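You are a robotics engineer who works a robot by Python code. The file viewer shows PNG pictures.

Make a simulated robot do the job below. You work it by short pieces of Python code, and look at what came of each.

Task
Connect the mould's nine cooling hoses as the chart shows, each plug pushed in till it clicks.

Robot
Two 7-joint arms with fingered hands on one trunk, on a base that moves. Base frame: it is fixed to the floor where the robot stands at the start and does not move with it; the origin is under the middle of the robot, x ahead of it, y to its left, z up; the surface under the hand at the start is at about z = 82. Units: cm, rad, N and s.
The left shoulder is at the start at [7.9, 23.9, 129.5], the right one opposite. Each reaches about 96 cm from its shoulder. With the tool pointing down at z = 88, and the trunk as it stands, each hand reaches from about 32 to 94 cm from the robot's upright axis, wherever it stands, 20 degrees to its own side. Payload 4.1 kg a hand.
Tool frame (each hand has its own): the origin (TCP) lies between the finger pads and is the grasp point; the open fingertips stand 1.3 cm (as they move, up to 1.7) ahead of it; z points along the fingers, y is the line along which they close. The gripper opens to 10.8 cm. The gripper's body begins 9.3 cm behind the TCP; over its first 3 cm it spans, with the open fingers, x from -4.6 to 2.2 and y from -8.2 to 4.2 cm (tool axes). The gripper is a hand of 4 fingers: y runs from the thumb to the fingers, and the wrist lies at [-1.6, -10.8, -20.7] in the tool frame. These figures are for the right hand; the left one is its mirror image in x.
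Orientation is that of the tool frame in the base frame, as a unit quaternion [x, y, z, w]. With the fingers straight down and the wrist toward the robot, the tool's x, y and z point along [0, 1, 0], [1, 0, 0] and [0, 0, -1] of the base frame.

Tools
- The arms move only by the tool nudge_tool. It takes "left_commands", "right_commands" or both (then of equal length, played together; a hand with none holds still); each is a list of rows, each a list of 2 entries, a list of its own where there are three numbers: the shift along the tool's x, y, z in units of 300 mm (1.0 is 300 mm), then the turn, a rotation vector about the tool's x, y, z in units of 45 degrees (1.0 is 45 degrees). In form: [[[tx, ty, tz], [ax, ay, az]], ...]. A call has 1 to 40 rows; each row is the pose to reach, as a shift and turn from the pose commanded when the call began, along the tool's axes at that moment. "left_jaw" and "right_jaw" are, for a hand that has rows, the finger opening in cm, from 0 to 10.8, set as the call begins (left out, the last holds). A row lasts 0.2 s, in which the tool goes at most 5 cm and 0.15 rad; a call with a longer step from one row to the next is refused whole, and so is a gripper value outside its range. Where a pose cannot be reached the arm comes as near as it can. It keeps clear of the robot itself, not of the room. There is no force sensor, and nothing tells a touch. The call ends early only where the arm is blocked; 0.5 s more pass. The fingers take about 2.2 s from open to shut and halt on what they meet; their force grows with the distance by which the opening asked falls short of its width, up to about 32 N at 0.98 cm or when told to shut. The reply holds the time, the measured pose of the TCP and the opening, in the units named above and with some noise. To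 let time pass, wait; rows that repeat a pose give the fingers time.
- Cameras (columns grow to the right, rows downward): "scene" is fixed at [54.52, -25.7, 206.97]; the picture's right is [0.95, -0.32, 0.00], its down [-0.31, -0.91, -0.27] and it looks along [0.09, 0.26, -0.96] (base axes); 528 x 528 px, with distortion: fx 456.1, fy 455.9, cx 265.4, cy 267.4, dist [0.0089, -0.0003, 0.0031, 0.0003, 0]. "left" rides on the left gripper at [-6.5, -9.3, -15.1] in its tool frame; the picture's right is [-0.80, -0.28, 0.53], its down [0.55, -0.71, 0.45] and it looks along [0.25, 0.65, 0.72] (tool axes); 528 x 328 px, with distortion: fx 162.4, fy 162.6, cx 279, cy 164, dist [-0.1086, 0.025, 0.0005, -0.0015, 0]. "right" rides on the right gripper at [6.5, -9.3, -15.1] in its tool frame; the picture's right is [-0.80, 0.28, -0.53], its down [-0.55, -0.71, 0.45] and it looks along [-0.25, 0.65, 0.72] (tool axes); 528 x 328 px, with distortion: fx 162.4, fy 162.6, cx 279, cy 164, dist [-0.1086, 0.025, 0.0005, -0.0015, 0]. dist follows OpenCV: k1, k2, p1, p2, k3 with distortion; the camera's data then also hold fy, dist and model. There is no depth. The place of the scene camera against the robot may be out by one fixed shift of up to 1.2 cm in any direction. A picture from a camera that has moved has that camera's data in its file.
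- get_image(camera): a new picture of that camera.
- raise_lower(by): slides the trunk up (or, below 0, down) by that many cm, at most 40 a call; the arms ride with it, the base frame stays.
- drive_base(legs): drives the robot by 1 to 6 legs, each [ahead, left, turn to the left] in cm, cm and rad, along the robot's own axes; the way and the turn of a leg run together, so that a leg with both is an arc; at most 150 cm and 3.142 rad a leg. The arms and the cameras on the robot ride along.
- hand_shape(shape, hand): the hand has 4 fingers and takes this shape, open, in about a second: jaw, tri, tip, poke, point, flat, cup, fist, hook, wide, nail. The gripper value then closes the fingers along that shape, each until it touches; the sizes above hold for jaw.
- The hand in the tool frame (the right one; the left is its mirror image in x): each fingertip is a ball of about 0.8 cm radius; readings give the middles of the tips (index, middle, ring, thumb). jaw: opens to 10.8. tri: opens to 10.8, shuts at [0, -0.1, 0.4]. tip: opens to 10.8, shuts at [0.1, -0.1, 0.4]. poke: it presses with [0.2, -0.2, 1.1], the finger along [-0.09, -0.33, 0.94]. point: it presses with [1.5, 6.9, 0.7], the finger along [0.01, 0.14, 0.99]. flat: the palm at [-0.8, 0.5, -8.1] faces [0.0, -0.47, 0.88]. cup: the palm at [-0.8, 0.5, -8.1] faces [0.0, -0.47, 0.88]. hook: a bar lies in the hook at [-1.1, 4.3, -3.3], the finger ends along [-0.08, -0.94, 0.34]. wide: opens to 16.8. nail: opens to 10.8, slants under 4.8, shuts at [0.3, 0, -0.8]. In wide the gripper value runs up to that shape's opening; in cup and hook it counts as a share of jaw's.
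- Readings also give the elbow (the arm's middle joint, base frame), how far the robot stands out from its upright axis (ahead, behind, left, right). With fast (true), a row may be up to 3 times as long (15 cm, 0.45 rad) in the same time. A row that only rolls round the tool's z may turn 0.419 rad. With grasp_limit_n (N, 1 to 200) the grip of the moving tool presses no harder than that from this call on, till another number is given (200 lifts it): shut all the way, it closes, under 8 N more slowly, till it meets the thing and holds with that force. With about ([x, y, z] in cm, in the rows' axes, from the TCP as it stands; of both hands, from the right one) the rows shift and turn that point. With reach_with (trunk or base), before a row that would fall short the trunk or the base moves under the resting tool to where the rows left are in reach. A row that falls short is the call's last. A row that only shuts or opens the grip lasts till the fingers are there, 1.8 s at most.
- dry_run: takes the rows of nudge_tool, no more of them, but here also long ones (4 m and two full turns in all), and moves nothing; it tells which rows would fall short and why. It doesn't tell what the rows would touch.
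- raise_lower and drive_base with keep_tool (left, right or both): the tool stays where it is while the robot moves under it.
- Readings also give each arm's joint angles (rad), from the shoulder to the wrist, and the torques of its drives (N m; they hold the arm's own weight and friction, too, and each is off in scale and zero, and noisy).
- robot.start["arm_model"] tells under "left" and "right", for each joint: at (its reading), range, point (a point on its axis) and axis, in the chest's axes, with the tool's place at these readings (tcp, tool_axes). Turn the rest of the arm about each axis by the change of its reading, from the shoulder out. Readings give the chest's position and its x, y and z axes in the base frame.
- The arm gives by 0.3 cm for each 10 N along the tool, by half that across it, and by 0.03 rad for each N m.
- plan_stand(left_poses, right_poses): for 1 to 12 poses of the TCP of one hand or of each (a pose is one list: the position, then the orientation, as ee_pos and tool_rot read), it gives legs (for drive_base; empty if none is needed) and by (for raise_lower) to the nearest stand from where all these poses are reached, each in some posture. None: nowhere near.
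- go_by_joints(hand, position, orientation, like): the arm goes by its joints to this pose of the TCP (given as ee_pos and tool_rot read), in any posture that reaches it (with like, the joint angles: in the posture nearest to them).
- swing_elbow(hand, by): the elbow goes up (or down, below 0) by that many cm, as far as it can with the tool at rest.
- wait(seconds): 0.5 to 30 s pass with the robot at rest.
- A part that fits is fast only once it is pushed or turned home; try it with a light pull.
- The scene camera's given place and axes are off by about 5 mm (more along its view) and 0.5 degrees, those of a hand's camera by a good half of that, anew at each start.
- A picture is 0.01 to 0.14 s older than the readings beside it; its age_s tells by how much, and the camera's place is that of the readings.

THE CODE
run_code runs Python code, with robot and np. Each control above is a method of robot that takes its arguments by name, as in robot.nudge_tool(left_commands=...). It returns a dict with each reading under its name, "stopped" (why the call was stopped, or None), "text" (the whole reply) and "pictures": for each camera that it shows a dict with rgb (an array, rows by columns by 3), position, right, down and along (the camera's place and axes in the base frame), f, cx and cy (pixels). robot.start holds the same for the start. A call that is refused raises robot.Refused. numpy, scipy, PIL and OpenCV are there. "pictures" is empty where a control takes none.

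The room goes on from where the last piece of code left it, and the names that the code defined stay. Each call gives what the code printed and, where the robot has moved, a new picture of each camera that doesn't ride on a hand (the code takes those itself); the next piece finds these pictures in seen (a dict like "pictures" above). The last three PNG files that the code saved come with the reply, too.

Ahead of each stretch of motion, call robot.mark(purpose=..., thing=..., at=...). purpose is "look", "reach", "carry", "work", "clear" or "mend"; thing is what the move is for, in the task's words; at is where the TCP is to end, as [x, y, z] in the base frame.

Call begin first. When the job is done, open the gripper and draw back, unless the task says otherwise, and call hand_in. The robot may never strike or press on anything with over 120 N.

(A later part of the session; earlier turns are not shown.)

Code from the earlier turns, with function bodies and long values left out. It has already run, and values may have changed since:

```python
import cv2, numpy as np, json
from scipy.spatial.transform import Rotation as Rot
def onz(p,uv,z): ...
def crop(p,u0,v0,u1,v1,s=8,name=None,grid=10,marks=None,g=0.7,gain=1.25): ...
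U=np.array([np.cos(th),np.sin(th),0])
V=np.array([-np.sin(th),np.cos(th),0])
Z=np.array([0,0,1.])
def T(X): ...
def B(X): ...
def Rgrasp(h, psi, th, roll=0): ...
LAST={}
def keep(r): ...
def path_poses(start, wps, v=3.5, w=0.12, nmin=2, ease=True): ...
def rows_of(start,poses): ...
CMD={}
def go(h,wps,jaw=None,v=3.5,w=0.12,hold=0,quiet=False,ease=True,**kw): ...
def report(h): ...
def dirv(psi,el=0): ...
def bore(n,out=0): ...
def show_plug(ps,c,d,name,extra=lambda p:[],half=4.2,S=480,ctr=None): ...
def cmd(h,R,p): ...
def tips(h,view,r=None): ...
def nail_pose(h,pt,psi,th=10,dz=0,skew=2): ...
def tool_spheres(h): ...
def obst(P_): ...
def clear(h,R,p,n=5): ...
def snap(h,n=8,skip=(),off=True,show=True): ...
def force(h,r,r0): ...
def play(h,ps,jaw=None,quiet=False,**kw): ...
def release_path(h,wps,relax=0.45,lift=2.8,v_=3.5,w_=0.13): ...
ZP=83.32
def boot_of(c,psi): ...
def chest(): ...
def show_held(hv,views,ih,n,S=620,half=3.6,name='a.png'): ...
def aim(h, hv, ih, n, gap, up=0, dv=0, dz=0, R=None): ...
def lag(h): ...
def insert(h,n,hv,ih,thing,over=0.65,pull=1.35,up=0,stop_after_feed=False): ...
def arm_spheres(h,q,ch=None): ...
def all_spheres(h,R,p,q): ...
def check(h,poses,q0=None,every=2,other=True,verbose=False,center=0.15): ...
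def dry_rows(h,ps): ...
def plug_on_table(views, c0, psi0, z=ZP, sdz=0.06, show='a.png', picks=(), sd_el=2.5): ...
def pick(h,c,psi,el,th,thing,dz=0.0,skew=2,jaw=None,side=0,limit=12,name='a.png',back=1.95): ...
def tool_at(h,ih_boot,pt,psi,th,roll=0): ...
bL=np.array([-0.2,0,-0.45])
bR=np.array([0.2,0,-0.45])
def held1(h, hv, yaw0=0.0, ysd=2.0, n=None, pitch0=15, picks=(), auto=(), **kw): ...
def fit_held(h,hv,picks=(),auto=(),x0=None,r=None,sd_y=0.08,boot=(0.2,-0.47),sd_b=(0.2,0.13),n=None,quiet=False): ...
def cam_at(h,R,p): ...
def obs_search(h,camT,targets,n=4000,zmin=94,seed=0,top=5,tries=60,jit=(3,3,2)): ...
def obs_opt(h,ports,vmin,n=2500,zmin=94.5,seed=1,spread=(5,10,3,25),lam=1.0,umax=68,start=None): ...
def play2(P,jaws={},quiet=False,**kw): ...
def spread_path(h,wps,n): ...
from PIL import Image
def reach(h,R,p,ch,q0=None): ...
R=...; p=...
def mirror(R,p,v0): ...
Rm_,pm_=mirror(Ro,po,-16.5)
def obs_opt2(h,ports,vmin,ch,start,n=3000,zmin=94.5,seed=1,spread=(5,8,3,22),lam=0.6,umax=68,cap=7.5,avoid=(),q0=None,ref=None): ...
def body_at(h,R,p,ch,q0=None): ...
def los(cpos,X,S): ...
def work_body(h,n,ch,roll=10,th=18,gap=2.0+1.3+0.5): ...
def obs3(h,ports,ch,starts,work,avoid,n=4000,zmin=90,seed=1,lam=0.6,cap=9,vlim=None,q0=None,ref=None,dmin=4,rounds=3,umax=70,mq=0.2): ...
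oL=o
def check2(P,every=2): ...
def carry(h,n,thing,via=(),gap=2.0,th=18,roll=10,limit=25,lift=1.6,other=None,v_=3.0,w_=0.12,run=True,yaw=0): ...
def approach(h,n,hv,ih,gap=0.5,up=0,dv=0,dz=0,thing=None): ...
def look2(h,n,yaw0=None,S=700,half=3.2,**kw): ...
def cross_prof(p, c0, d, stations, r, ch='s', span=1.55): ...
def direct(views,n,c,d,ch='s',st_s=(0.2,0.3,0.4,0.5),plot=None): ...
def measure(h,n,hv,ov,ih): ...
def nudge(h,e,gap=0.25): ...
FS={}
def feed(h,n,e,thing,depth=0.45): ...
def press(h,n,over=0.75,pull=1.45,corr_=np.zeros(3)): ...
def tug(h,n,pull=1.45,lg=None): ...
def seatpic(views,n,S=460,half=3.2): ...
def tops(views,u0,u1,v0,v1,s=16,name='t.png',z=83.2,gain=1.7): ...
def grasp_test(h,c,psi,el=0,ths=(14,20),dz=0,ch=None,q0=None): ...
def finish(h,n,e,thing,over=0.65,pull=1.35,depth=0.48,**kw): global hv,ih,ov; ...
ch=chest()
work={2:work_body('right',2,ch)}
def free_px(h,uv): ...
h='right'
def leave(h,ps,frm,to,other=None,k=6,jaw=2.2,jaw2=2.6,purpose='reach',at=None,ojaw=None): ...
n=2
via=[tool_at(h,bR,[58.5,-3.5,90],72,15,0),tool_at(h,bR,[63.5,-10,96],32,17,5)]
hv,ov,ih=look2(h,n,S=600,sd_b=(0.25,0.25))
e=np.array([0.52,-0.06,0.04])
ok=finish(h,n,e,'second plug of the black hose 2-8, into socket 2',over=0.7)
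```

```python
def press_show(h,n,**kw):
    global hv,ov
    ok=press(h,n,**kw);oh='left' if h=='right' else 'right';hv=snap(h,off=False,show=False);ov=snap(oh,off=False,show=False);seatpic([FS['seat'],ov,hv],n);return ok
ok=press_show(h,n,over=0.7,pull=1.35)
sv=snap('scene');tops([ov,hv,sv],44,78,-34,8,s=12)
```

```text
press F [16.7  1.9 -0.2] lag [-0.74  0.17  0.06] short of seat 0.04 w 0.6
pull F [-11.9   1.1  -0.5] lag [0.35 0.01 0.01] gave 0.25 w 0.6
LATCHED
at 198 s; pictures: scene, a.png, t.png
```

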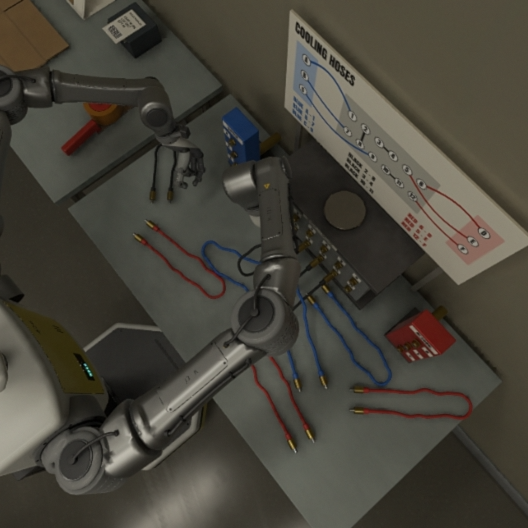

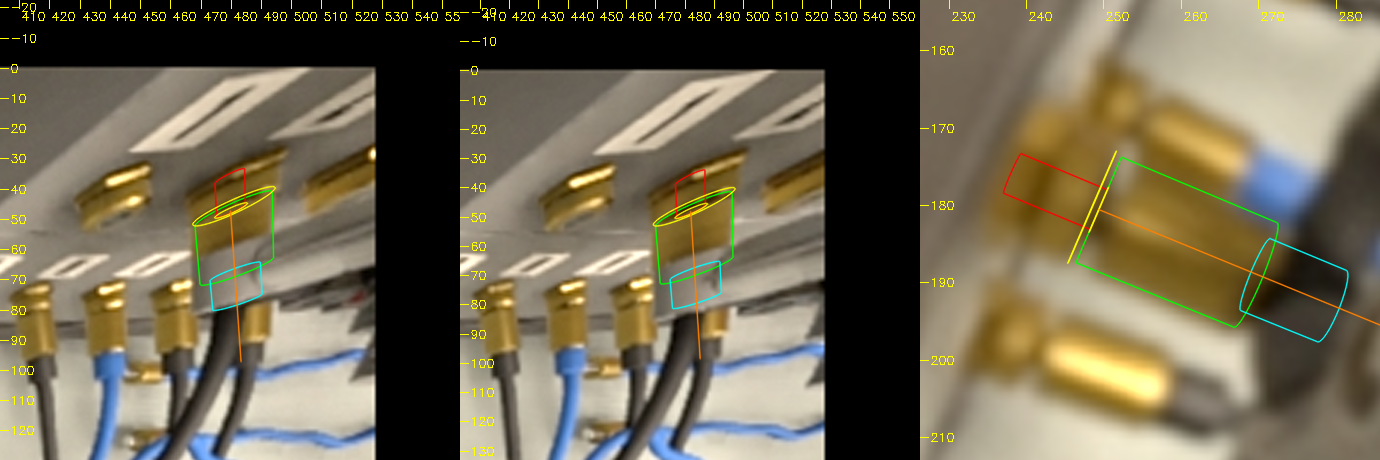

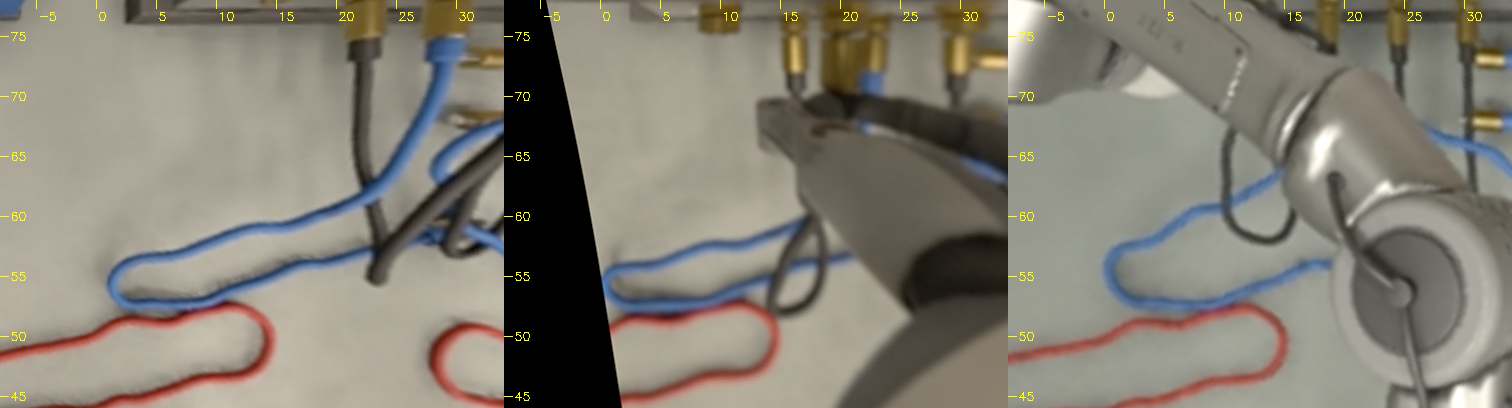

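```python
Rs=Rgrasp(h,88,4,-8);ps_tip=B([58.6,-20.3,83.12]);pS=ps_tip-Rs@np.array([0.1,-0.1,0.45])
hi=cmd(h,Rs,pS+Z*10.5+U*-1.0)
W=[tool_at(h,bR,[65,-17.5,101],25,10,4),hi]
ps=release_path(h,W,relax=0.4);q=check(h,ps,every=1);dry_rows(h,ps)
print(T(Rs[:,2]).round(2),[ (n_,T(pS+Rs@c).round(1).tolist()) for n_,c,r_ in tool_spheres(h) if n_ in('pip','dip','mid','ring','mcp','cam')])
```

```text
rows 19 margin 0.34 ik err 0.0 q end [1.85, 0.88, -1.88, 2.17, -2.35, 1.14, -1.11]
   [(1.4, ('dip', 'p2'), 2), (2.2, ('thumbIP', 'p2'), 2), (2.3, ('mid', 'p2'), 0), (3.2, ('pip', 'p2'), 2), (3.2, ('wrist', 'p2'), 2), (3.4, ('ring', 'p2'), 2), (3.5, ('thenar', 'top'), 0)]
  dry: every row is in reach
[ 0.14  0.06 -0.99] [('cam', [46.5, -14.3, 98.5]), ('mcp', [60.5, -20.2, 92.0]), ('pip', [61.9, -20.2, 87.8]), ('dip', [61.1, -20.2, 85.7]), ('mid', [61.7, -21.7, 86.1]), ('ring', [61.3, -23.6, 86.5])]
at 198 s; pictures: scene
```

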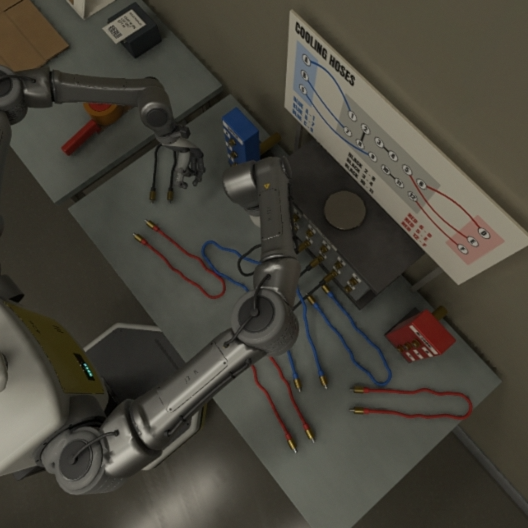

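```python
r=leave(h,ps,'plug in socket 2','leg of the blue hose C-9, to sweep its plug clear',None,jaw=2.4,jaw2=2.4,at=pS)
hv=snap('right');ov=snap('left');sv=snap('scene')
tops([hv,ov],44,74,-36,2,s=20,z=82.9)
Image.fromarray(np.hstack([crop(hv,130,60,430,300,s=2.6,gain=1.6,g=0.8),crop(ov,300,60,528,300,s=2.6,gain=1.6,g=0.8)])).save('b.png')
```

```text
right t 202.3 T [ 57.63 -20.57  94.  ] err [ 0.1  -0.16  0.01] [-0.11 -0.11 -0.01] [-0.  1. -2.] w 2.4 tips [0.23, 2.05, -0.77] [-0.01, -2.05, -0.9] 
  q [1.79, 0.91, -1.82, 2.18, -2.35, 1.18, -1.16] tau [18.0, 4.28, 7.52, -1.47, -0.33, 0.06, -0.14] chest z 118.43
  right edges 84 0 mad 0.09 corr [0.05 0.01 0.02] [5.6 0.3 0.8] bias [0.37 0.  ]
  off [ 0.2  -0.17  0.07] [ 1.3 -3.6  0.6]
  left edges 65 7 mad 0.12 corr [-0.02 -0.   -0.17] [-2.   2.4  2.1] bias [0.19 0.2 ]
  off [-0.13 -0.09  0.19] [-0.3  0.9 -2.4]
at 202 s; pictures: scene, t.png, b.png
```

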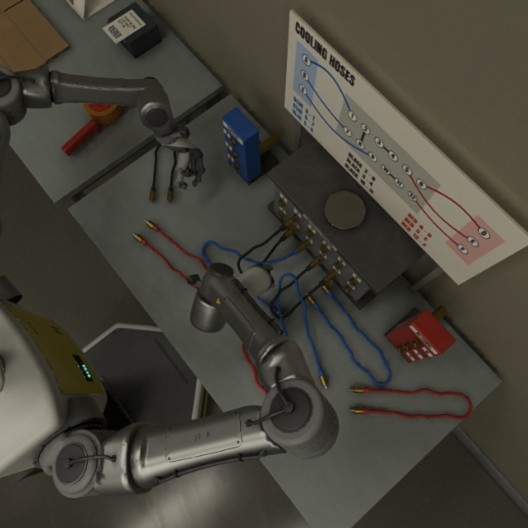

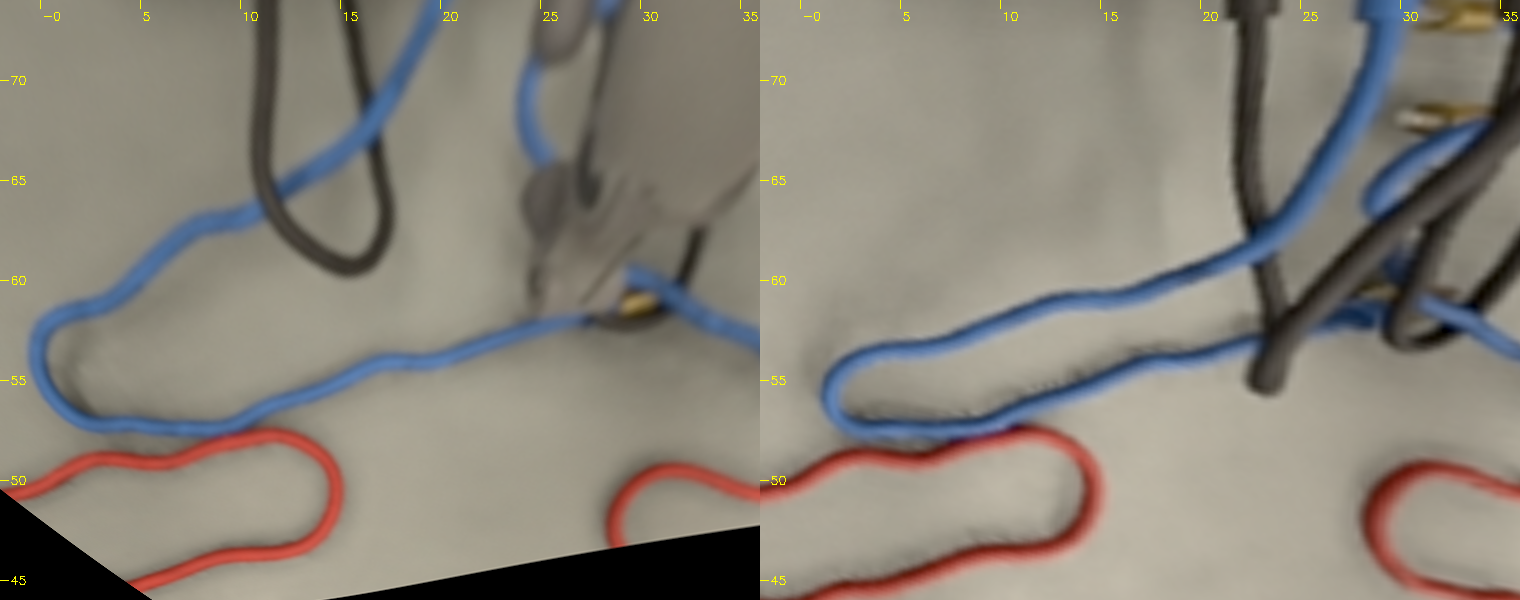

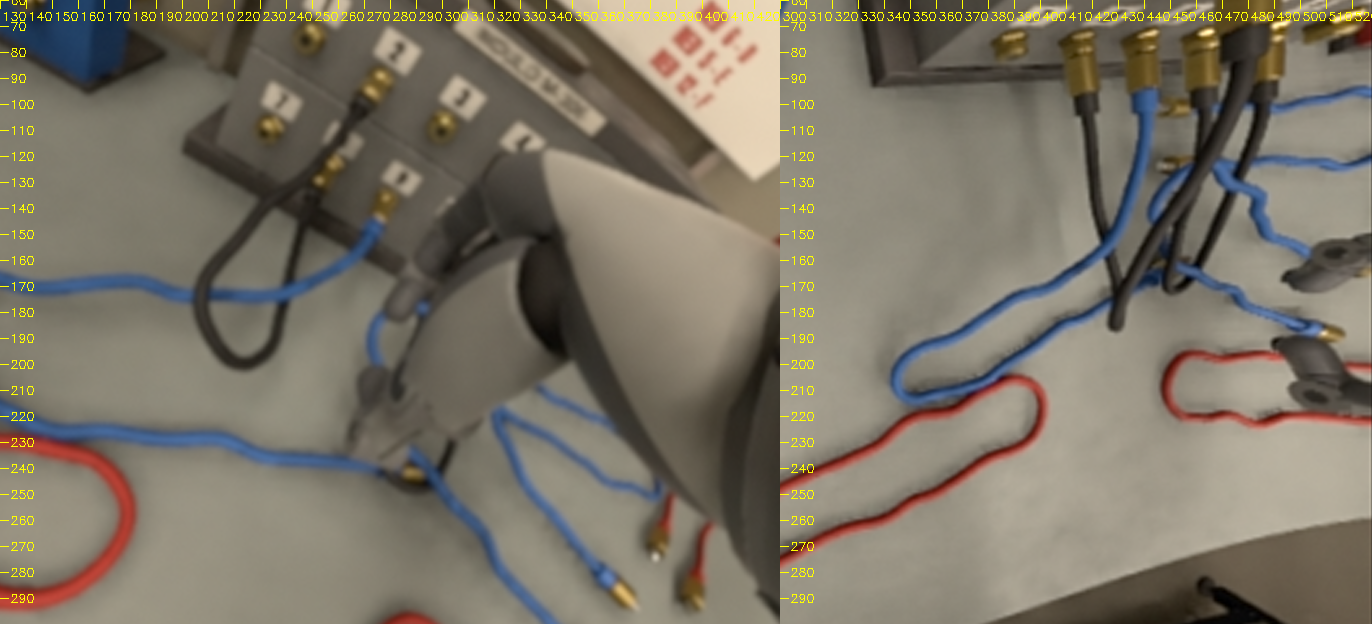

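```python
Rs=Rgrasp(h,108,2,-6);off_=np.array([0.15,-0.18,0.45]);p1=B([58.5,-20.6,83.15])-Rs@off_;p2=B([50.8,-19.3,83.15])-Rs@off_
ps=path_poses(CMD[h],[cmd(h,Rs,p1+Z*4.5-U*0.3),cmd(h,Rs,p1)],v=1.5,w=0.08)
q=check(h,ps);dry_rows(h,ps);check(h,path_poses(ps[-1],[cmd(h,Rs,p2)]),q0=q);print(len(ps))
```

```text
rows 10 margin 0.29 ik err 0.0 q end [1.51, 0.92, -1.79, 2.04, -2.58, 0.88, -1.5]
   [(1.2, ('thumbIP', 'table'), 9), (2.2, ('dip', 'table'), 9), (2.6, ('mid', 'table'), 9), (3.0, ('ring', 'table'), 9), (4.1, ('thenar', 'table'), 9), (4.2, ('pip', 'table'), 9), (5.3, ('wrist', 'table'), 9)]
  dry: every row is in reach
rows 5 margin 0.2 ik err 0.0 q end [1.4, 0.91, -1.69, 2.27, -2.66, 1.14, -1.43]
   [(1.2, ('thumbIP', 'table'), 4), (2.2, ('dip', 'table'), 0), (2.6, ('mid', 'table'), 0), (3.0, ('ring', 'table'), 0), (4.1, ('thenar', 'table'), 4), (4.2, ('pip', 'table'), 0), (5.3, ('wrist', 'table'), 4)]
10
at 202 s; pictures: scene
```

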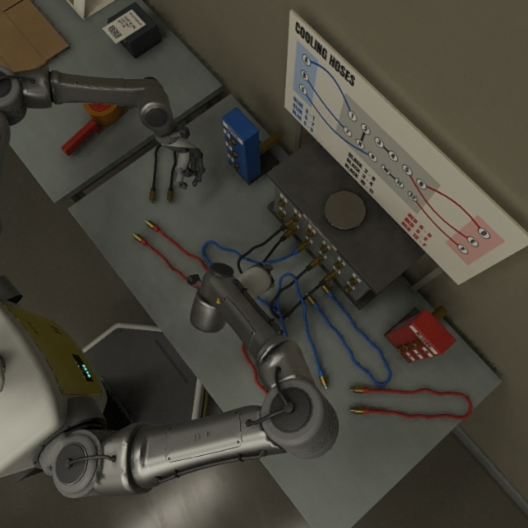

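```python
robot.mark(purpose='reach',thing='leg of the blue hose C-9, to sweep its plug clear',at=p1.round(1).tolist())
r=keep(robot.hand_shape(shape='tip',hand='right'));r0=dict(LAST)
ps=path_poses(CMD[h],[cmd(h,Rs,p1+Z*4.5-U*0.3)],v=0.7,w=0.05)
ps=ps+path_poses(ps[-1],[cmd(h,Rs,p1)],v=1.2,ease=False)
r=play(h,ps,jaw=0.1,grasp_limit_n=12);print(force(h,r,r0))
a=snap(h,n=6);a2=snap('left',n=6,off=False,show=False);print([T(x).round(2) for x in tips(h,a)])
Image.fromarray(np.hstack([crop(a,200,130,350,250,s=5,gain=2,g=0.8),crop(a2,370,120,520,240,s=5,gain=2,g=0.8)])).save('a.png')
```

```text
right t 206.7 T [ 58.54 -20.63  83.84] err [ 0.07 -0.07  0.33] [ 0.05 -0.09  0.26] [-2.  0. -5.] w 8.03 tips [0.04, 5.44, 0.43] [-0.29, -3.18, 0.31] 
  q [1.62, 0.88, -1.91, 2.06, -2.61, 0.86, -1.36] tau [17.37, 3.52, 6.76, -0.88, -0.35, -0.09, -0.09] chest z 118.41
[ 0.1  1.5 -2.1]
  right edges 85 0 mad 0.07 corr [ 0.09 -0.04  0.28] [ 5.1 -0.3 -1.1] bias [0.33 0.  ]
  off [ 0.42 -0.03  0.12] [ 1.4 -3.7 -0.9]
[array([ 64.08, -18.84,  83.8 ]), array([ 56.02, -21.8 ,  83.01])]
at 212 s; pictures: scene, a.png
```

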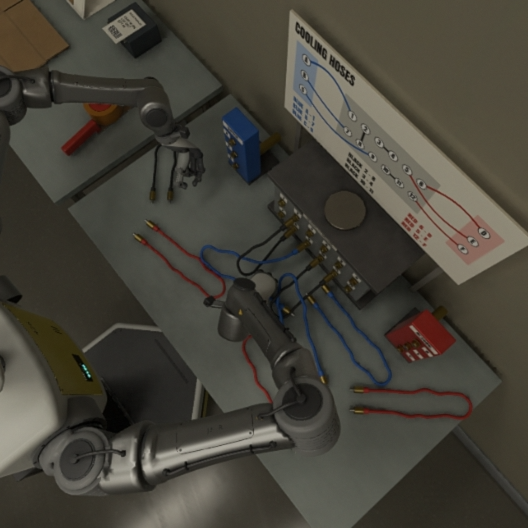

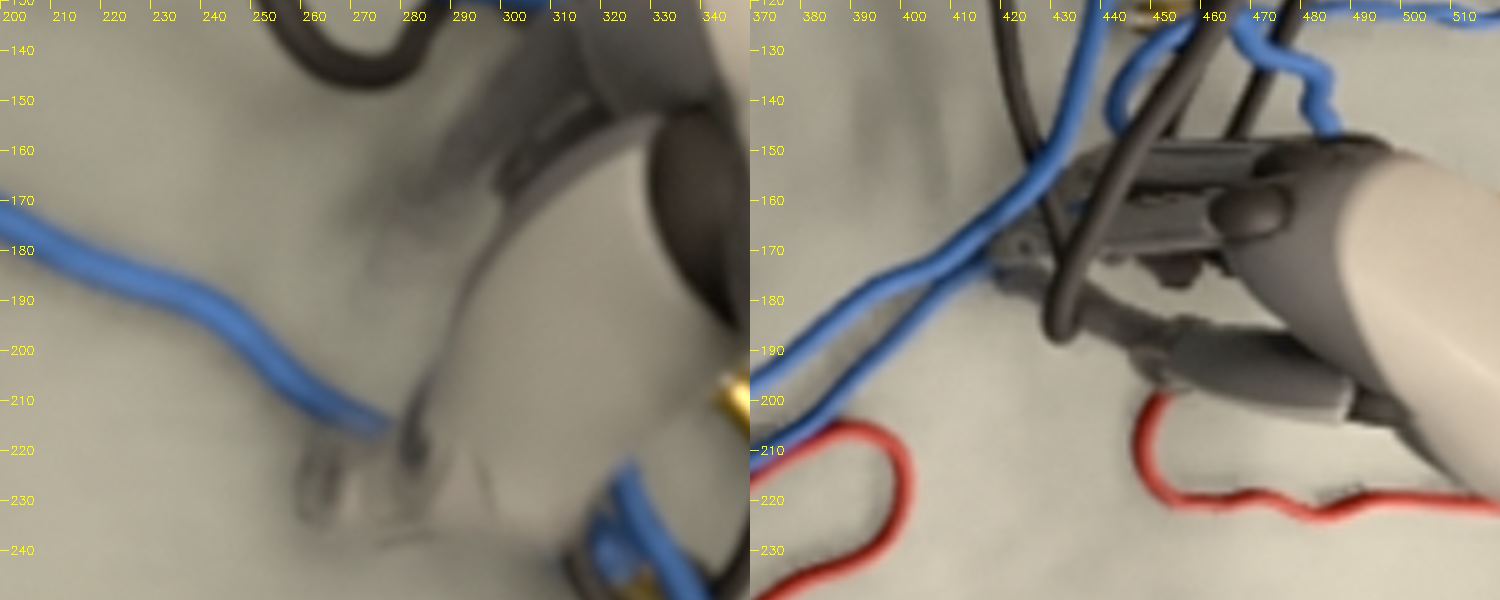

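```python
r=keep(robot.wait(seconds=0.5));report(h);print(force(h,r,r0))
a=snap(h,n=6);a2=snap('left',n=6,off=False,show=False);print([T(x).round(2) for x in tips(h,a)])
Image.fromarray(np.hstack([crop(a,200,130,350,250,s=5,gain=2,g=0.8),crop(a2,370,120,520,240,s=5,gain=2,g=0.8)])).save('a.png')
```

```text
right t 212.6 T [ 58.47 -20.54  83.77] err [-0.02 -0.01  0.27] [0.   0.03 0.19] [ 1.  1. -3.] w 0.0 tips [0.16, 0.26, 0.36] [0.11, -0.97, 0.39] 
  q [1.61, 0.88, -1.91, 2.06, -2.61, 0.86, -1.36] tau [18.7, 4.85, 6.67, 0.16, -0.32, -0.04, -0.17] chest z 118.4
[-2.5 -0.8  2.8]
  right edges 86 0 mad 0.07 corr [ 0.16 -0.07  0.31] [ 3.7 -0.  -1.2] bias [0.34 0.  ]
  off [ 0.37 -0.03  0.22] [ 2.1 -1.5 -0.6]
[array([ 59.08, -20.32,  83.44]), array([ 57.93, -20.74,  83.28])]
at 213 s; pictures: scene, a.png
```

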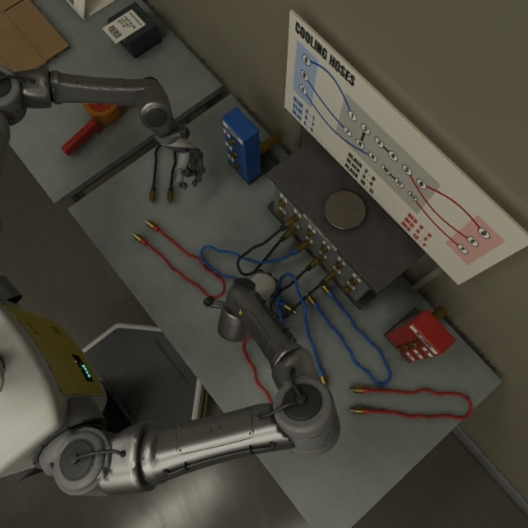

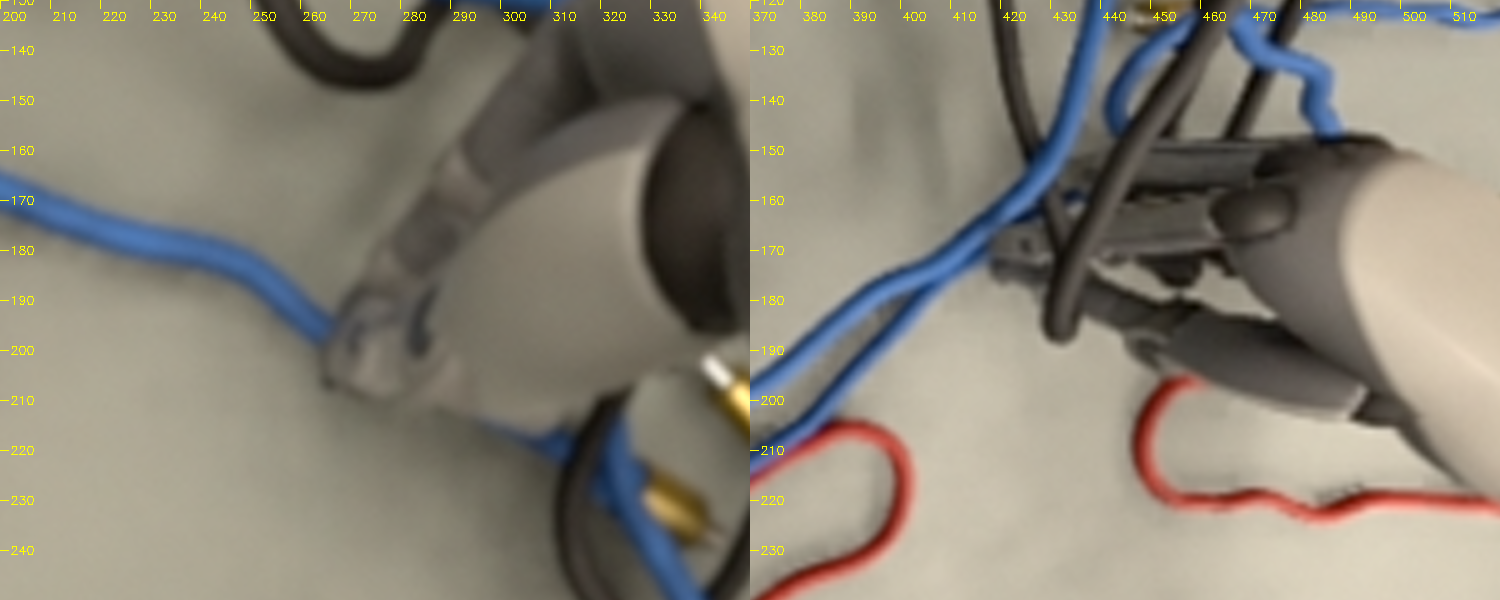

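```python
Rs=Rgrasp(h,106,2,2);off_=np.array([0.12,-0.1,0.42]);p1=B([58.6,-20.5,83.1])-Rs@off_;p2=B([50.3,-18.8,83.1])-Rs@off_
robot.mark(purpose='work',thing='sweep the blue plug out from under the black loop',at=p2.round(1).tolist())
r=play(h,[CMD[h]]+path_poses(CMD[h],[cmd(h,Rs,p1)],v=0.3,w=0.06,ease=False),jaw=1.1,grasp_limit_n=25,quiet=True);print(force(h,r,r0),r['right_fingertips'])
a=snap(h,n=6,show=False);print([T(x).round(2) for x in tips(h,a)])
im1=crop(a,200,130,350,250,s=5,gain=2,g=0.8)
zt=tips(h,a)[0][2]
if abs(zt-83.05)<0.3:
    r=go(h,[cmd(h,Rs,p2)],v=1.1);print(force(h,r,r0))
hv=snap('right');ov=snap('left');print([T(x).round(2) for x in tips(h,hv)])
Image.fromarray(np.hstack([im1,crop(hv,200,130,350,250,s=5,gain=2,g=0.8)])).save('a.png')
tops([hv,ov],42,72,-36,2,s=20,z=82.9)
```

```text
[-2.2 -1.2  4.3] [[0.09, 1.26, 0.38], [-0.96, -0.41, -5.03], [-2.72, -0.82, -5.94], [0.02, -1.4, 0.28]]
  off [0.37 0.02 0.09] [ 3.7 -3.3  0.2]
[array([ 59.92, -20.1 ,  82.97]), array([ 57.39, -20.91,  83.15])]
right t 216.9 T [ 50.27 -19.04  83.47] err [ 0.23 -0.16  0.1 ] [ 0.16 -0.08  0.  ] [ 4. -5. -0.] w 1.19 tips [0.09, 1.26, 0.38] [0.02, -1.4, 0.28] 
  q [1.65, 0.82, -1.92, 2.21, -2.48, 1.0, -1.28] tau [17.48, 3.71, 6.81, 0.47, -0.14, -0.05, -0.11] chest z 118.21
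[-2.4  0.2  0.6]
  right edges 109 0 mad 0.09 corr [ 0.04 -0.19  0.21] [ 0.6 -1.5 -0.2] bias [0.33 0.  ]
  off [ 0.48 -0.03  0.04] [ 5.  -4.6  0.8]
  left edges 65 8 mad 0.11 corr [-0.02  0.   -0.17] [-2.1  2.4  2. ] bias [0.18 0.14]
  off [-0.14 -0.07  0.2 ] [-0.4  1.1 -2.3]
[array([ 51.73, -18.5 ,  83.04]), array([ 49.19, -19.31,  83.23])]
at 217 s; pictures: scene, a.png, t.png
```

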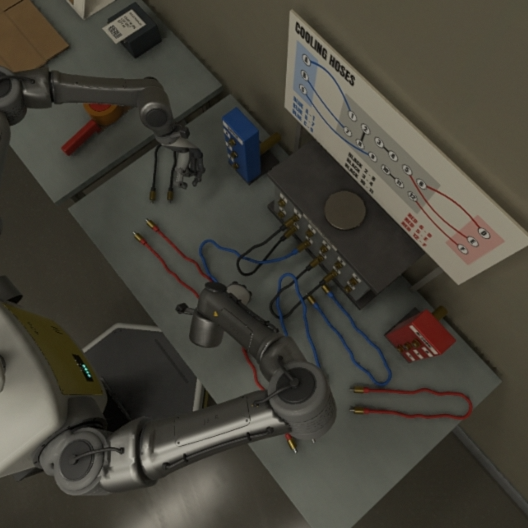

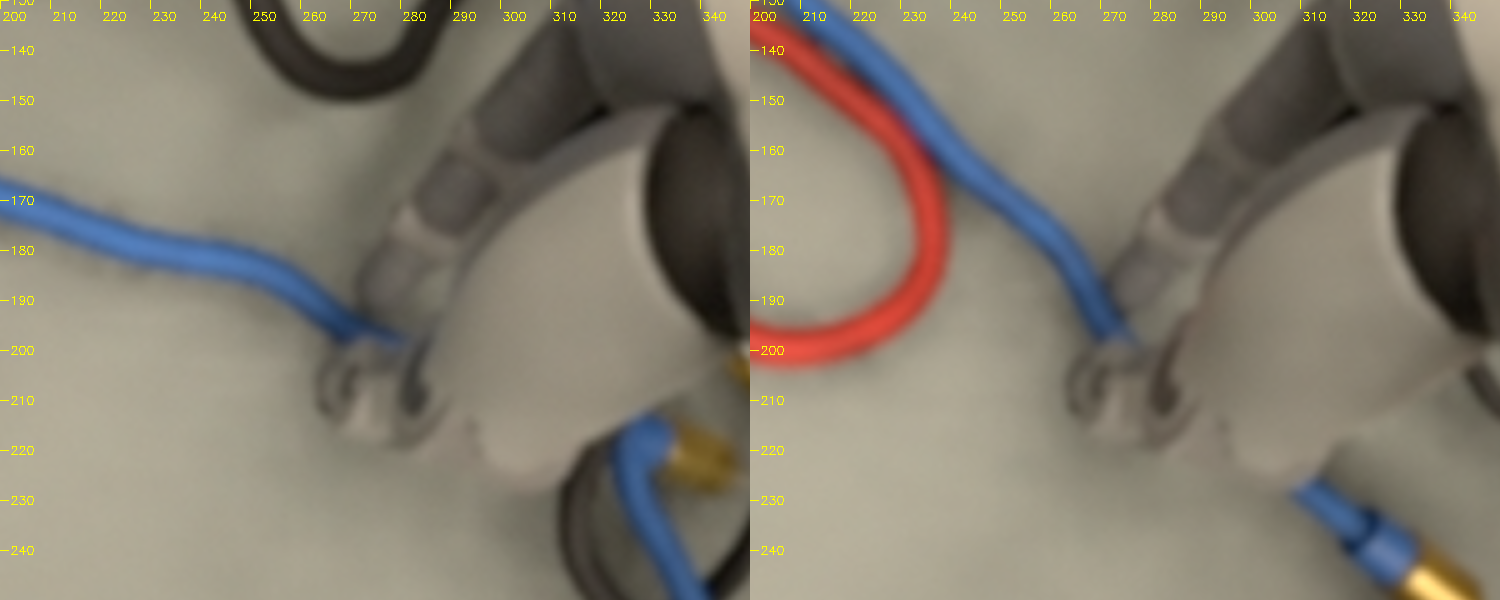

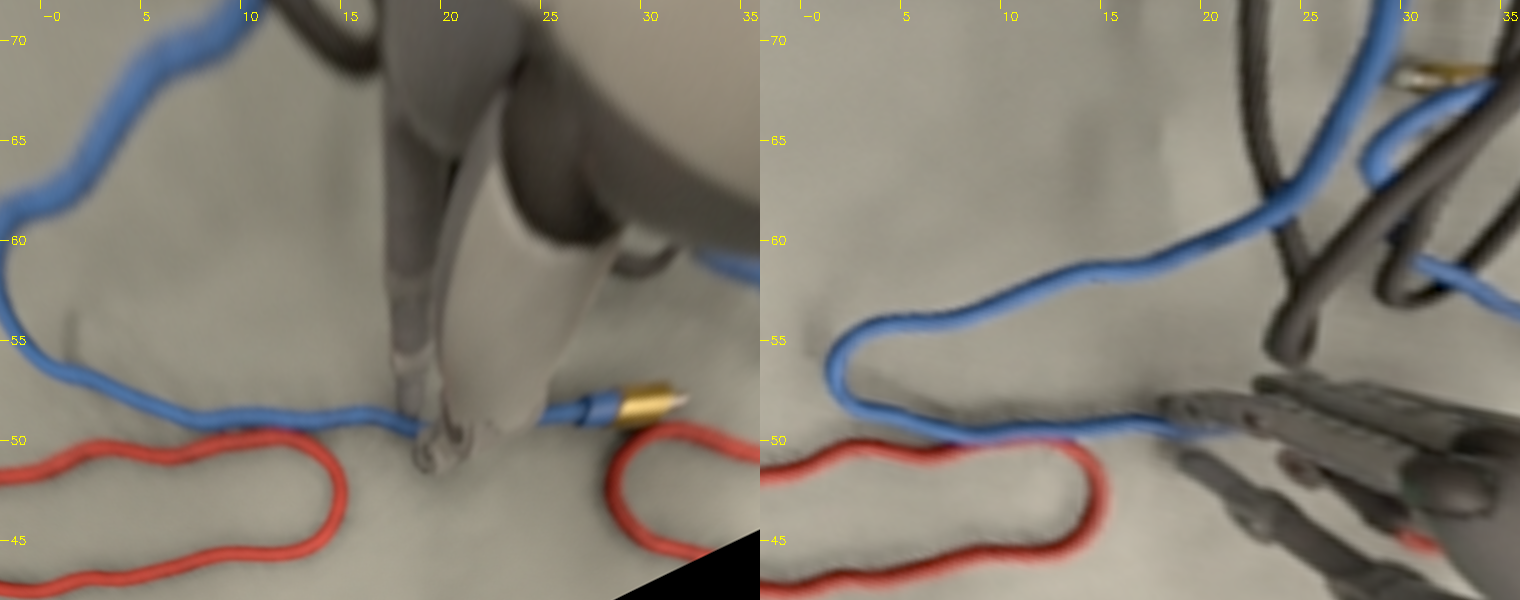

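```python
b1b,b1b_ps,b1b_el=plug_on_table([hv],B([51.7,-29.5,ZP]),-81,show='a.png')
HOSES={'k2':[(71.5,-14.4,89.2),(63,-14.5,88),(58,-14,89),(60,-12.5,93),(66,-13.5,96.3),(71.5,-14.4,97.2)],
'k3':[(71.5,-25.4,89),(60,-25.2,86),(57.5,-28,85),(60,-31,86),(71.5,-30.9,89)],
'b2':[(60,-25,85),(62,-23.5,86),(66,-22.8,89),(67,-26,90),(63,-34,88)],
'b1':[(71.5,-19.9,89.2),(65,-17,88.3),(60,-9,87.5),(56,-2,85.5)]}
if 'obst0' not in globals(): obst0=obst
def obst(P_):
    D=obst0(P_);p=T(P_)
    for k,L in HOSES.items():
        a=np.array(L[:-1],float);d=np.array(L[1:],float)-a;t=np.clip(((p-a)*d).sum(1)/(d*d).sum(1),0,1)
        D['h_'+k]=float(np.linalg.norm(a+t[:,None]*d-p,axis=1).min()-0.4)
    return D
grasp_test('left',b1b,b1b_ps)
ch=chest();work={'C':work_body('left','C',ch)}
print([(n_,T(c).round(0).tolist()) for n_,c,r_ in work['C'] if n_ in ('cam','elbow','w6')])
R,p=tool_at('left',bL,T(bore('C',3.1)),0,14,-10);print(clear('left',R,p),reach('left',R,p,ch))
Rm_,pm_=mirror(*oL[:2],(11-14.4)/2);print(T(pm_))
for sd_ in (1,2):
    o=obs3('right',['C'],ch,[(Rm_,pm_+Z*8),(Rm_,pm_-U*8+Z*3)],work,work['C'],zmin=92,vlim=-5,seed=sd_,cap=10,lam=0.7,ref=(Rgrasp('right',90,5),B([56,-42,98])),dmin=5)
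    if sd_==1:oC=o
```

```text
plug [-50.52 -22.29  83.32 -81.    -0.    -0.  ] [0]
Traceback (most recent call last):
  File "code132", line 2, in <module>
    b1b,b1b_ps,b1b_el=plug_on_table([hv],B([51.7,-29.5,ZP]),-81,show='a.png')
                      ~~~~~~~~~~~~~^^^^^^^^^^^^^^^^^^^^^^^^^^^^^^^^^^^^^^^^^^
  File "code58", line 43, in plug_on_table
    if show: show_plug(views,B(x[:3]),dirv(x[3],x[4]),show,S=400)
             ~~~~~~~~~^^^^^^^^^^^^^^^^^^^^^^^^^^^^^^^^^^^^^^^^^^^
  File "code19", line 86, in show_plug
    gain=float(np.clip(215/np.percentile(a,98),1,3.5))
                           ~~~~~~~~~~~~~^^^^^^
IndexError: index -1 is out of bounds for axis 0 with size 0
at 217 s; pictures: none, as the robot has not moved
```

```python
b1b,b1b_ps=B([51.4,-29.6,ZP]),-81
HOSES={'k2':[(71.5,-14.4,89.2),(63,-14.5,88),(58,-14,89),(60,-12.5,93),(66,-13.5,96.3),(71.5,-14.4,97.2)],
'k3':[(71.5,-25.4,89),(60,-25.2,86),(57.5,-28,85),(60,-31,86),(71.5,-30.9,89)],
'b2':[(60,-25,85),(62,-23.5,86),(66,-22.8,89),(67,-26,90),(63,-34,88)],
'b1':[(71.5,-19.9,89.2),(65,-17,88.3),(60,-9,87.5),(56,-2,85.5)]}
if 'obst0' not in globals(): obst0=obst
def obst(P_):
    D=obst0(P_);p=T(P_)
    for k,L in HOSES.items():
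        a=np.array(L[:-1],float);d=np.array(L[1:],float)-a;t=np.clip(((p-a)*d).sum(1)/(d*d).sum(1),0,1)
        D['h_'+k]=float(np.linalg.norm(a+t[:,None]*d-p,axis=1).min()-0.4)
    return D
grasp_test('left',b1b,b1b_ps)
ch=chest();work={'C':work_body('left','C',ch)}
print([(n_,T(c).round(0).tolist()) for n_,c,r_ in work['C'] if n_ in ('cam','elbow','w6')])
R,p=tool_at('left',bL,T(bore('C',3.1)),0,14,-10);print(clear('left',R,p),reach('left',R,p,ch))
Rm_,pm_=mirror(*oL[:2],(11-14.4)/2);print(T(pm_))
for sd_ in (1,2):
    o=obs3('right',['C'],ch,[(Rm_,pm_+Z*8),(Rm_,pm_-U*8+Z*3)],work,work['C'],zmin=92,vlim=-5,seed=sd_,cap=10,lam=0.7,ref=(Rgrasp('right',90,5),B([56,-42,98])),dmin=5)
    if sd_==1:oC=o
```

```text
left 14 margin 0.54 [ 1.6  0.1 -1.7  1.7 -2.3  1.4 -0.8] [(2.1, ('pip', 'h_k3')), (2.6, ('dip', 'h_k3')), (2.7, ('mid', 'h_k3'))]
left 20 margin 0.53 [ 1.8  0.1 -1.8  1.7 -2.3  1.2 -0.6] [(2.2, ('pip', 'h_k3')), (2.6, ('dip', 'h_k3')), (2.8, ('mid', 'h_k3'))]
[('cam', [72.0, 4.0, 107.0]), ('w6', [62.0, 3.0, 108.0]), ('w6', [64.0, 4.0, 110.0]), ('w6', [67.0, 6.0, 111.0]), ('w6', [69.0, 6.0, 112.0]), ('elbow', [47.0, 27.0, 126.0])]
[(1.59, 'cam', 'supply'), (2.77, 'bracket', 'supply'), (2.95, 'dip', 'sC'), (3.21, 'wrist', 'sB'), (3.23, 'thenar', 'sB')] (0.67, 1.34, 3.2, 'w6')
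[ 60.13043736 -15.47262525  91.62882551]
observer tcp [ 64. -22.  95.] z [-0.39  0.15 -0.91] cam [ 63. -17. 113.] px/cm [10.] turn 25.0 [ 1.7  0.9 -1.8  1.5 -1.4  1.  -2.1] clear 4.3 15.3 [[71.0, 46.0]]
observer tcp [ 60. -32.  97.] z [-0.51  0.37 -0.78] cam [ 63. -30. 116.] px/cm [10.5] turn 39.0 [ 1.6  1.2 -1.8  1.6 -1.2  1.  -2.3] clear 6.9 28.5 [[55.0, 56.0]]
at 217 s; pictures: none, as the robot has not moved
```

```python
Rg,pg=nail_pose('left',boot_of(b1b,b1b_ps),b1b_ps,18)
q_pick=np.array([1.7,0.1,-1.75,1.7,-2.3,1.3,-0.7])
av=work['C']+body_at('left',Rg,pg,ch,q_pick)+body_at('left',Rg,pg+Z*6+V*3,ch,q_pick)+body_at('left',Rg,pg+Z*11+V*9,ch,q_pick)
oC=obs3('right',['C'],ch,[o[:2],(o[0],o[1]-V*5+U*3)],work,av,zmin=93,vlim=-5,seed=4,cap=10,lam=0.7,ref=(Rgrasp('right',90,5),B([56,-42,98])),dmin=5)
R_,p_=CMD['right']
psR=path_poses(CMD['right'],[(R_,p_+Z*4.5-V*0.5),(Rot.from_matrix([R_,oC[0]]).mean().as_matrix(),B([53.5,-29,95.5])),cmd('right',*oC[:2])])
pre=cmd('left',Rg,pg-Rg[:,2]*4)
psL=path_poses(CMD['left'],[tool_at('left',bL,[51.5,-5,94],-86,14,0),tool_at('left',bL,[50.5,-21,91.5],-82,17,0),pre],v=3.3)
psL=[CMD['left']]*2+psL
print(len(psR),len(psL));check2({'left':psL,'right':psR},1);dry_rows('left',psL);dry_rows('right',psR)
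```

```text
observer tcp [ 59. -35.  97.] z [-0.45  0.36 -0.82] cam [ 60. -33. 116.] px/cm [10.5] turn 35.0 [ 1.6  1.3 -1.8  1.7 -1.2  1.  -2.3] clear 7.6 10.8 [[55.0, 50.0]]
11 18
rows 18 margins {'left': np.float64(0.26), 'right': np.float64(0.29)} ik 0.0 {'left': [1.6, 0.2, -1.6, 1.8, -2.3, 1.4, -0.8], 'right': [1.6, 1.3, -1.7, 1.7, -1.2, 1.0, -2.3]}
  arms (10.0, (17, 'mcp', 'thumbIP')) [(2.7, ('r', 'thumbIP', 'table'), 0), (2.8, ('r', 'dip', 'table'), 0), (3.1, ('r', 'mid', 'table'), 0), (3.6, ('r', 'ring', 'table'), 0), (4.2, ('l', 'dip', 'h_k3'), 17), (4.2, ('r', 'pip', 'h_k2'), 0)]
  dry: left hand would fall short: row 14, 15, 16, 17, 18 (row 14: the arm would meet the other arm; short by 2.4 cm and 0.017 rad; the last pose is in reach with the trunk moved by 15.0 cm; with reach_with the robot looks for a place from which the rows are in reach)
  dry: every row is in reach
at 217 s; pictures: scene
```

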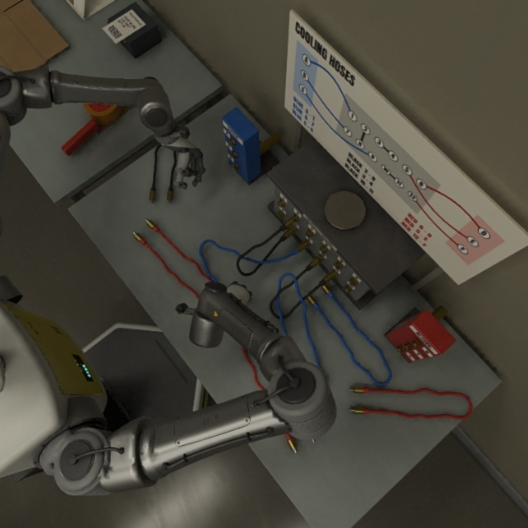

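```python
def dry2(P):
    n=max(len(a) for a in P.values());P={h:list(a)+[a[-1]]*(n-len(a)) for h,a in P.items()};I=np.linspace(0,n-1,min(n,40)).round().astype(int)
    t=robot.dry_run(**{h+'_commands':rows_of(CMD[h],[a[i] for i in I]) for h,a in P.items()})['text'].split('\n')[0];print('  dry2:',t);return 'every row is in reach' in t
P={'left':psL,'right':psR}
if dry2(P):
    robot.mark(purpose='reach',thing='second plug of the blue hose C-9',at=pg.round(1).tolist())
    r=play2(P,jaws={'left':2.6,'right':2.6})
    hv=snap('left');ov=snap('right');sv=snap('scene')
    b1b,b1b_ps,b1b_el=plug_on_table([hv],b1b,b1b_ps,show=None)
    show_plug([hv,ov],b1b,dirv(b1b_ps,b1b_el),'a.png',S=500,half=5)
    Image.fromarray(np.hstack([crop(hv,0,0,528,328,s=1.5,gain=1.6,g=0.8),crop(ov,0,0,528,328,s=1.5,gain=1.6,g=0.8)])).save('b.png')
```

```text
dry2: every row is in reach
left t 221.7 T [ 50.89 -26.47  86.42] err [-0.17  0.11 -0.09] [-0.25  0.04 -0.03] [ 7. -1. -2.] w 2.64 tips [-0.2, 2.07, -0.64] [-0.08, -2.13, -0.86] 
  q [1.53, 0.24, -1.52, 1.81, -2.4, 1.48, -0.86] tau [19.99, 7.01, 9.01, 0.66, 0.01, 0.1, 0.08] chest z 118.31
right t 221.7 T [ 58.51 -35.19  96.93] err [-0.01 -0.16  0.06] [ 0.08 -0.02 -0.08] [3. 2. 1.] w 2.61 tips [-0.04, 2.09, 0.28] [-0.07, -2.14, 0.21] 
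  q [1.77, 1.3, -2.04, 1.7, -1.1, 0.85, -2.36] tau [17.85, 1.44, 7.86, -3.06, 0.66, -0.44, -0.2] chest z 118.31
  left edges 139 0 mad 0.06 corr [-0.09 -0.16 -0.07] [1.7 0.4 0.9] bias [0.16 0.  ]
  off [-0.07  0.14  0.1 ] [ 6.7 -2.5 -3.6]
  right edges 122 0 mad 0.08 corr [-0.18 -0.13  0.01] [ 1.4 -2.6  0.9] bias [0.39 0.  ]
  off [0.09 0.1  0.05] [6.2 1.  0.3]
plug [ 51.4  -29.6   83.32 -81.     0.     0.  ] [0]
at 222 s; pictures: scene, a.png, b.png
```

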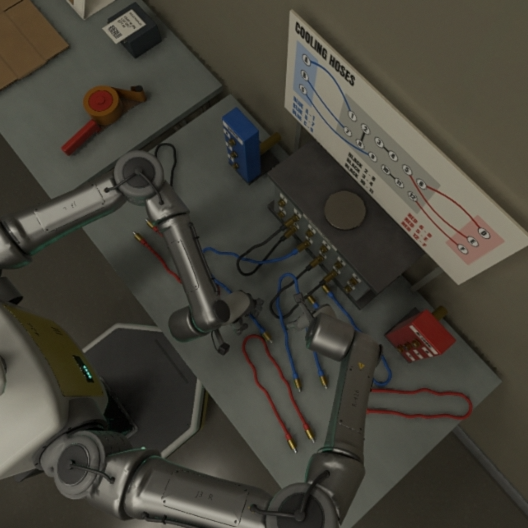

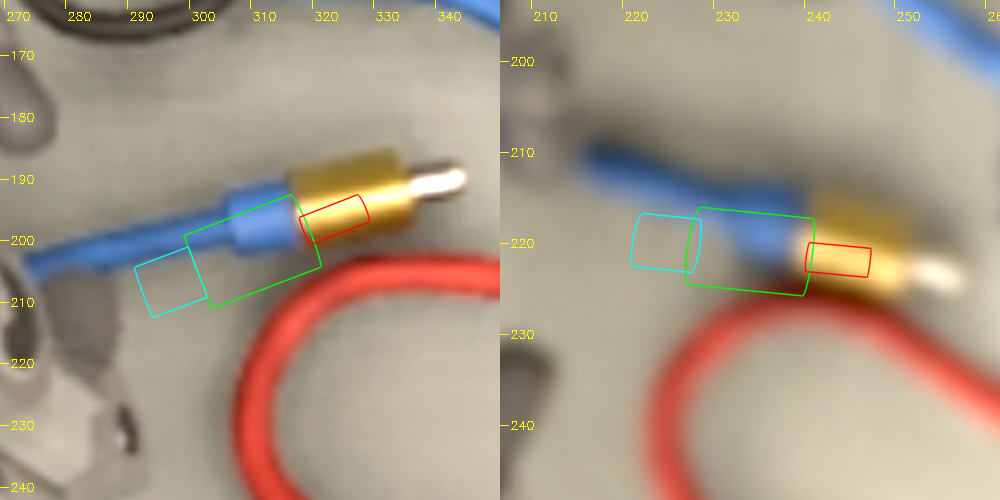

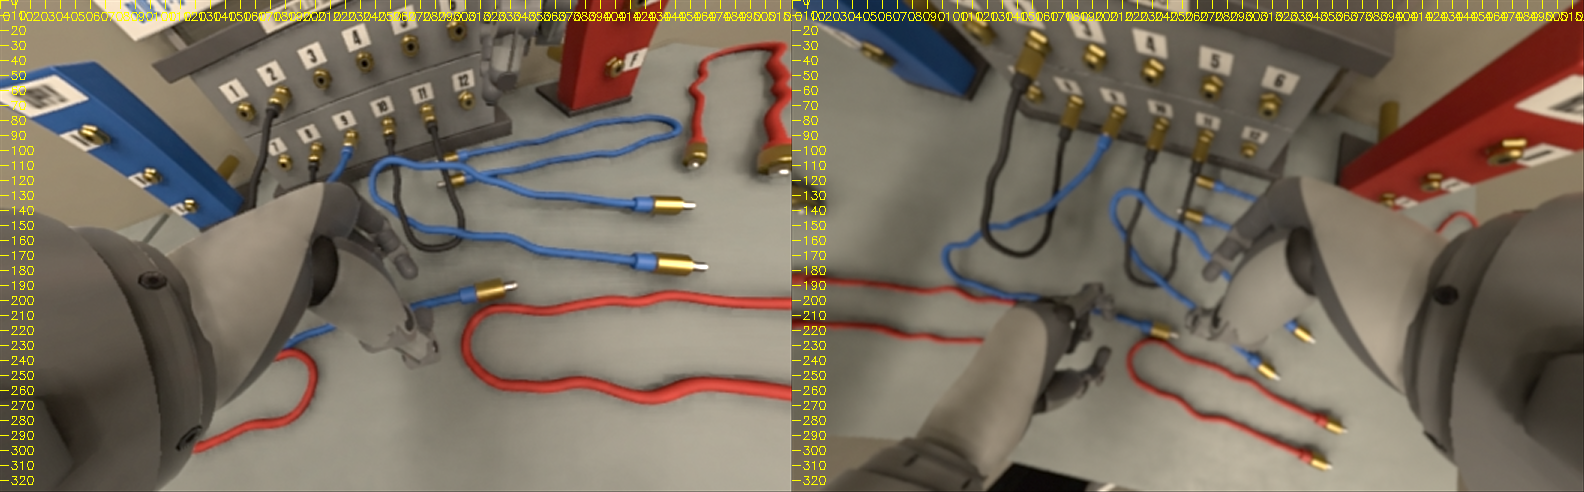

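```python
def plug_init(view,front,rear,z=ZP):
    a,b=onz(view,front,z),onz(view,rear,z);d=T(a-b);return (a+b)/2,float(np.degrees(np.arctan2(d[1],d[0])))
c0,p0_=plug_init(hv,(335,192),(317,195));print(T(c0),p0_)
b1b,b1b_ps,b1b_el=plug_on_table([hv,ov],c0,p0_,show='a.png')
```

```text
[ 52.01825429 -31.84024709  83.32      ] -94.08594550446338
plug [ 5.207e+01 -3.193e+01  8.327e+01 -9.205e+01  1.440e+00 -4.000e-02] [42, 27]
at 222 s; pictures: a.png
```

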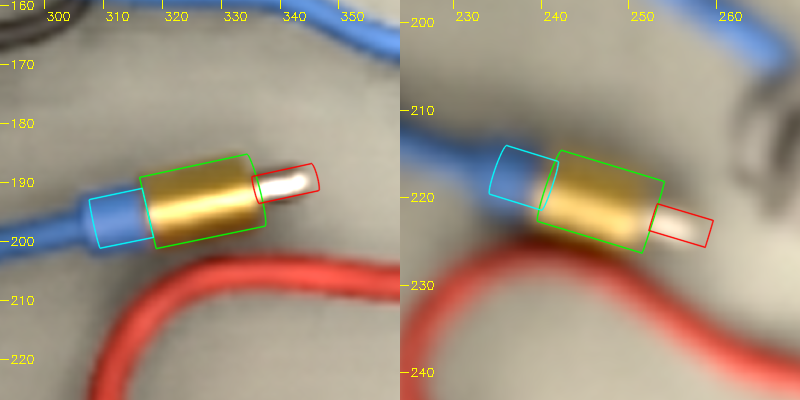

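```python
h='left';Rg,pg=nail_pose(h,boot_of(b1b,b1b_ps),b1b_ps,17)
ps=path_poses(CMD[h],[cmd(h,Rg,pg-Rg[:,2]*2.2),cmd(h,Rg,pg)],v=1.2);check(h,ps);dry_rows(h,ps)
b=pick(h,b1b,b1b_ps,0,17,'second plug of the blue hose C-9',jaw=2.3,side=0.15,back=1.97)
```

```text
rows 8 margin 0.47 ik err 0.0 q end [1.57, 0.19, -1.63, 1.65, -2.39, 1.19, -0.98]
   [(0.6, ('mid', 'h_k3'), 6), (0.7, ('thumbIP', 'table'), 7), (1.1, ('ring', 'h_k3'), 6), (1.1, ('ring', 'table'), 7), (1.2, ('dip', 'table'), 7), (1.3, ('pip', 'h_k3'), 7), (2.1, ('dip', 'h_k3'), 4)]
  dry: every row is in reach
down F [-0.5  0.2  1.6] [-0.25, 1.82, -0.67] [0.06, -1.97, -0.96]
true-aim [-0.09  0.02  0.01]
shut w 1.1 [-0.25, 1.3, -0.61] [-0.08, -1.39, -0.94]
at 224 s; pictures: scene, a.png
```

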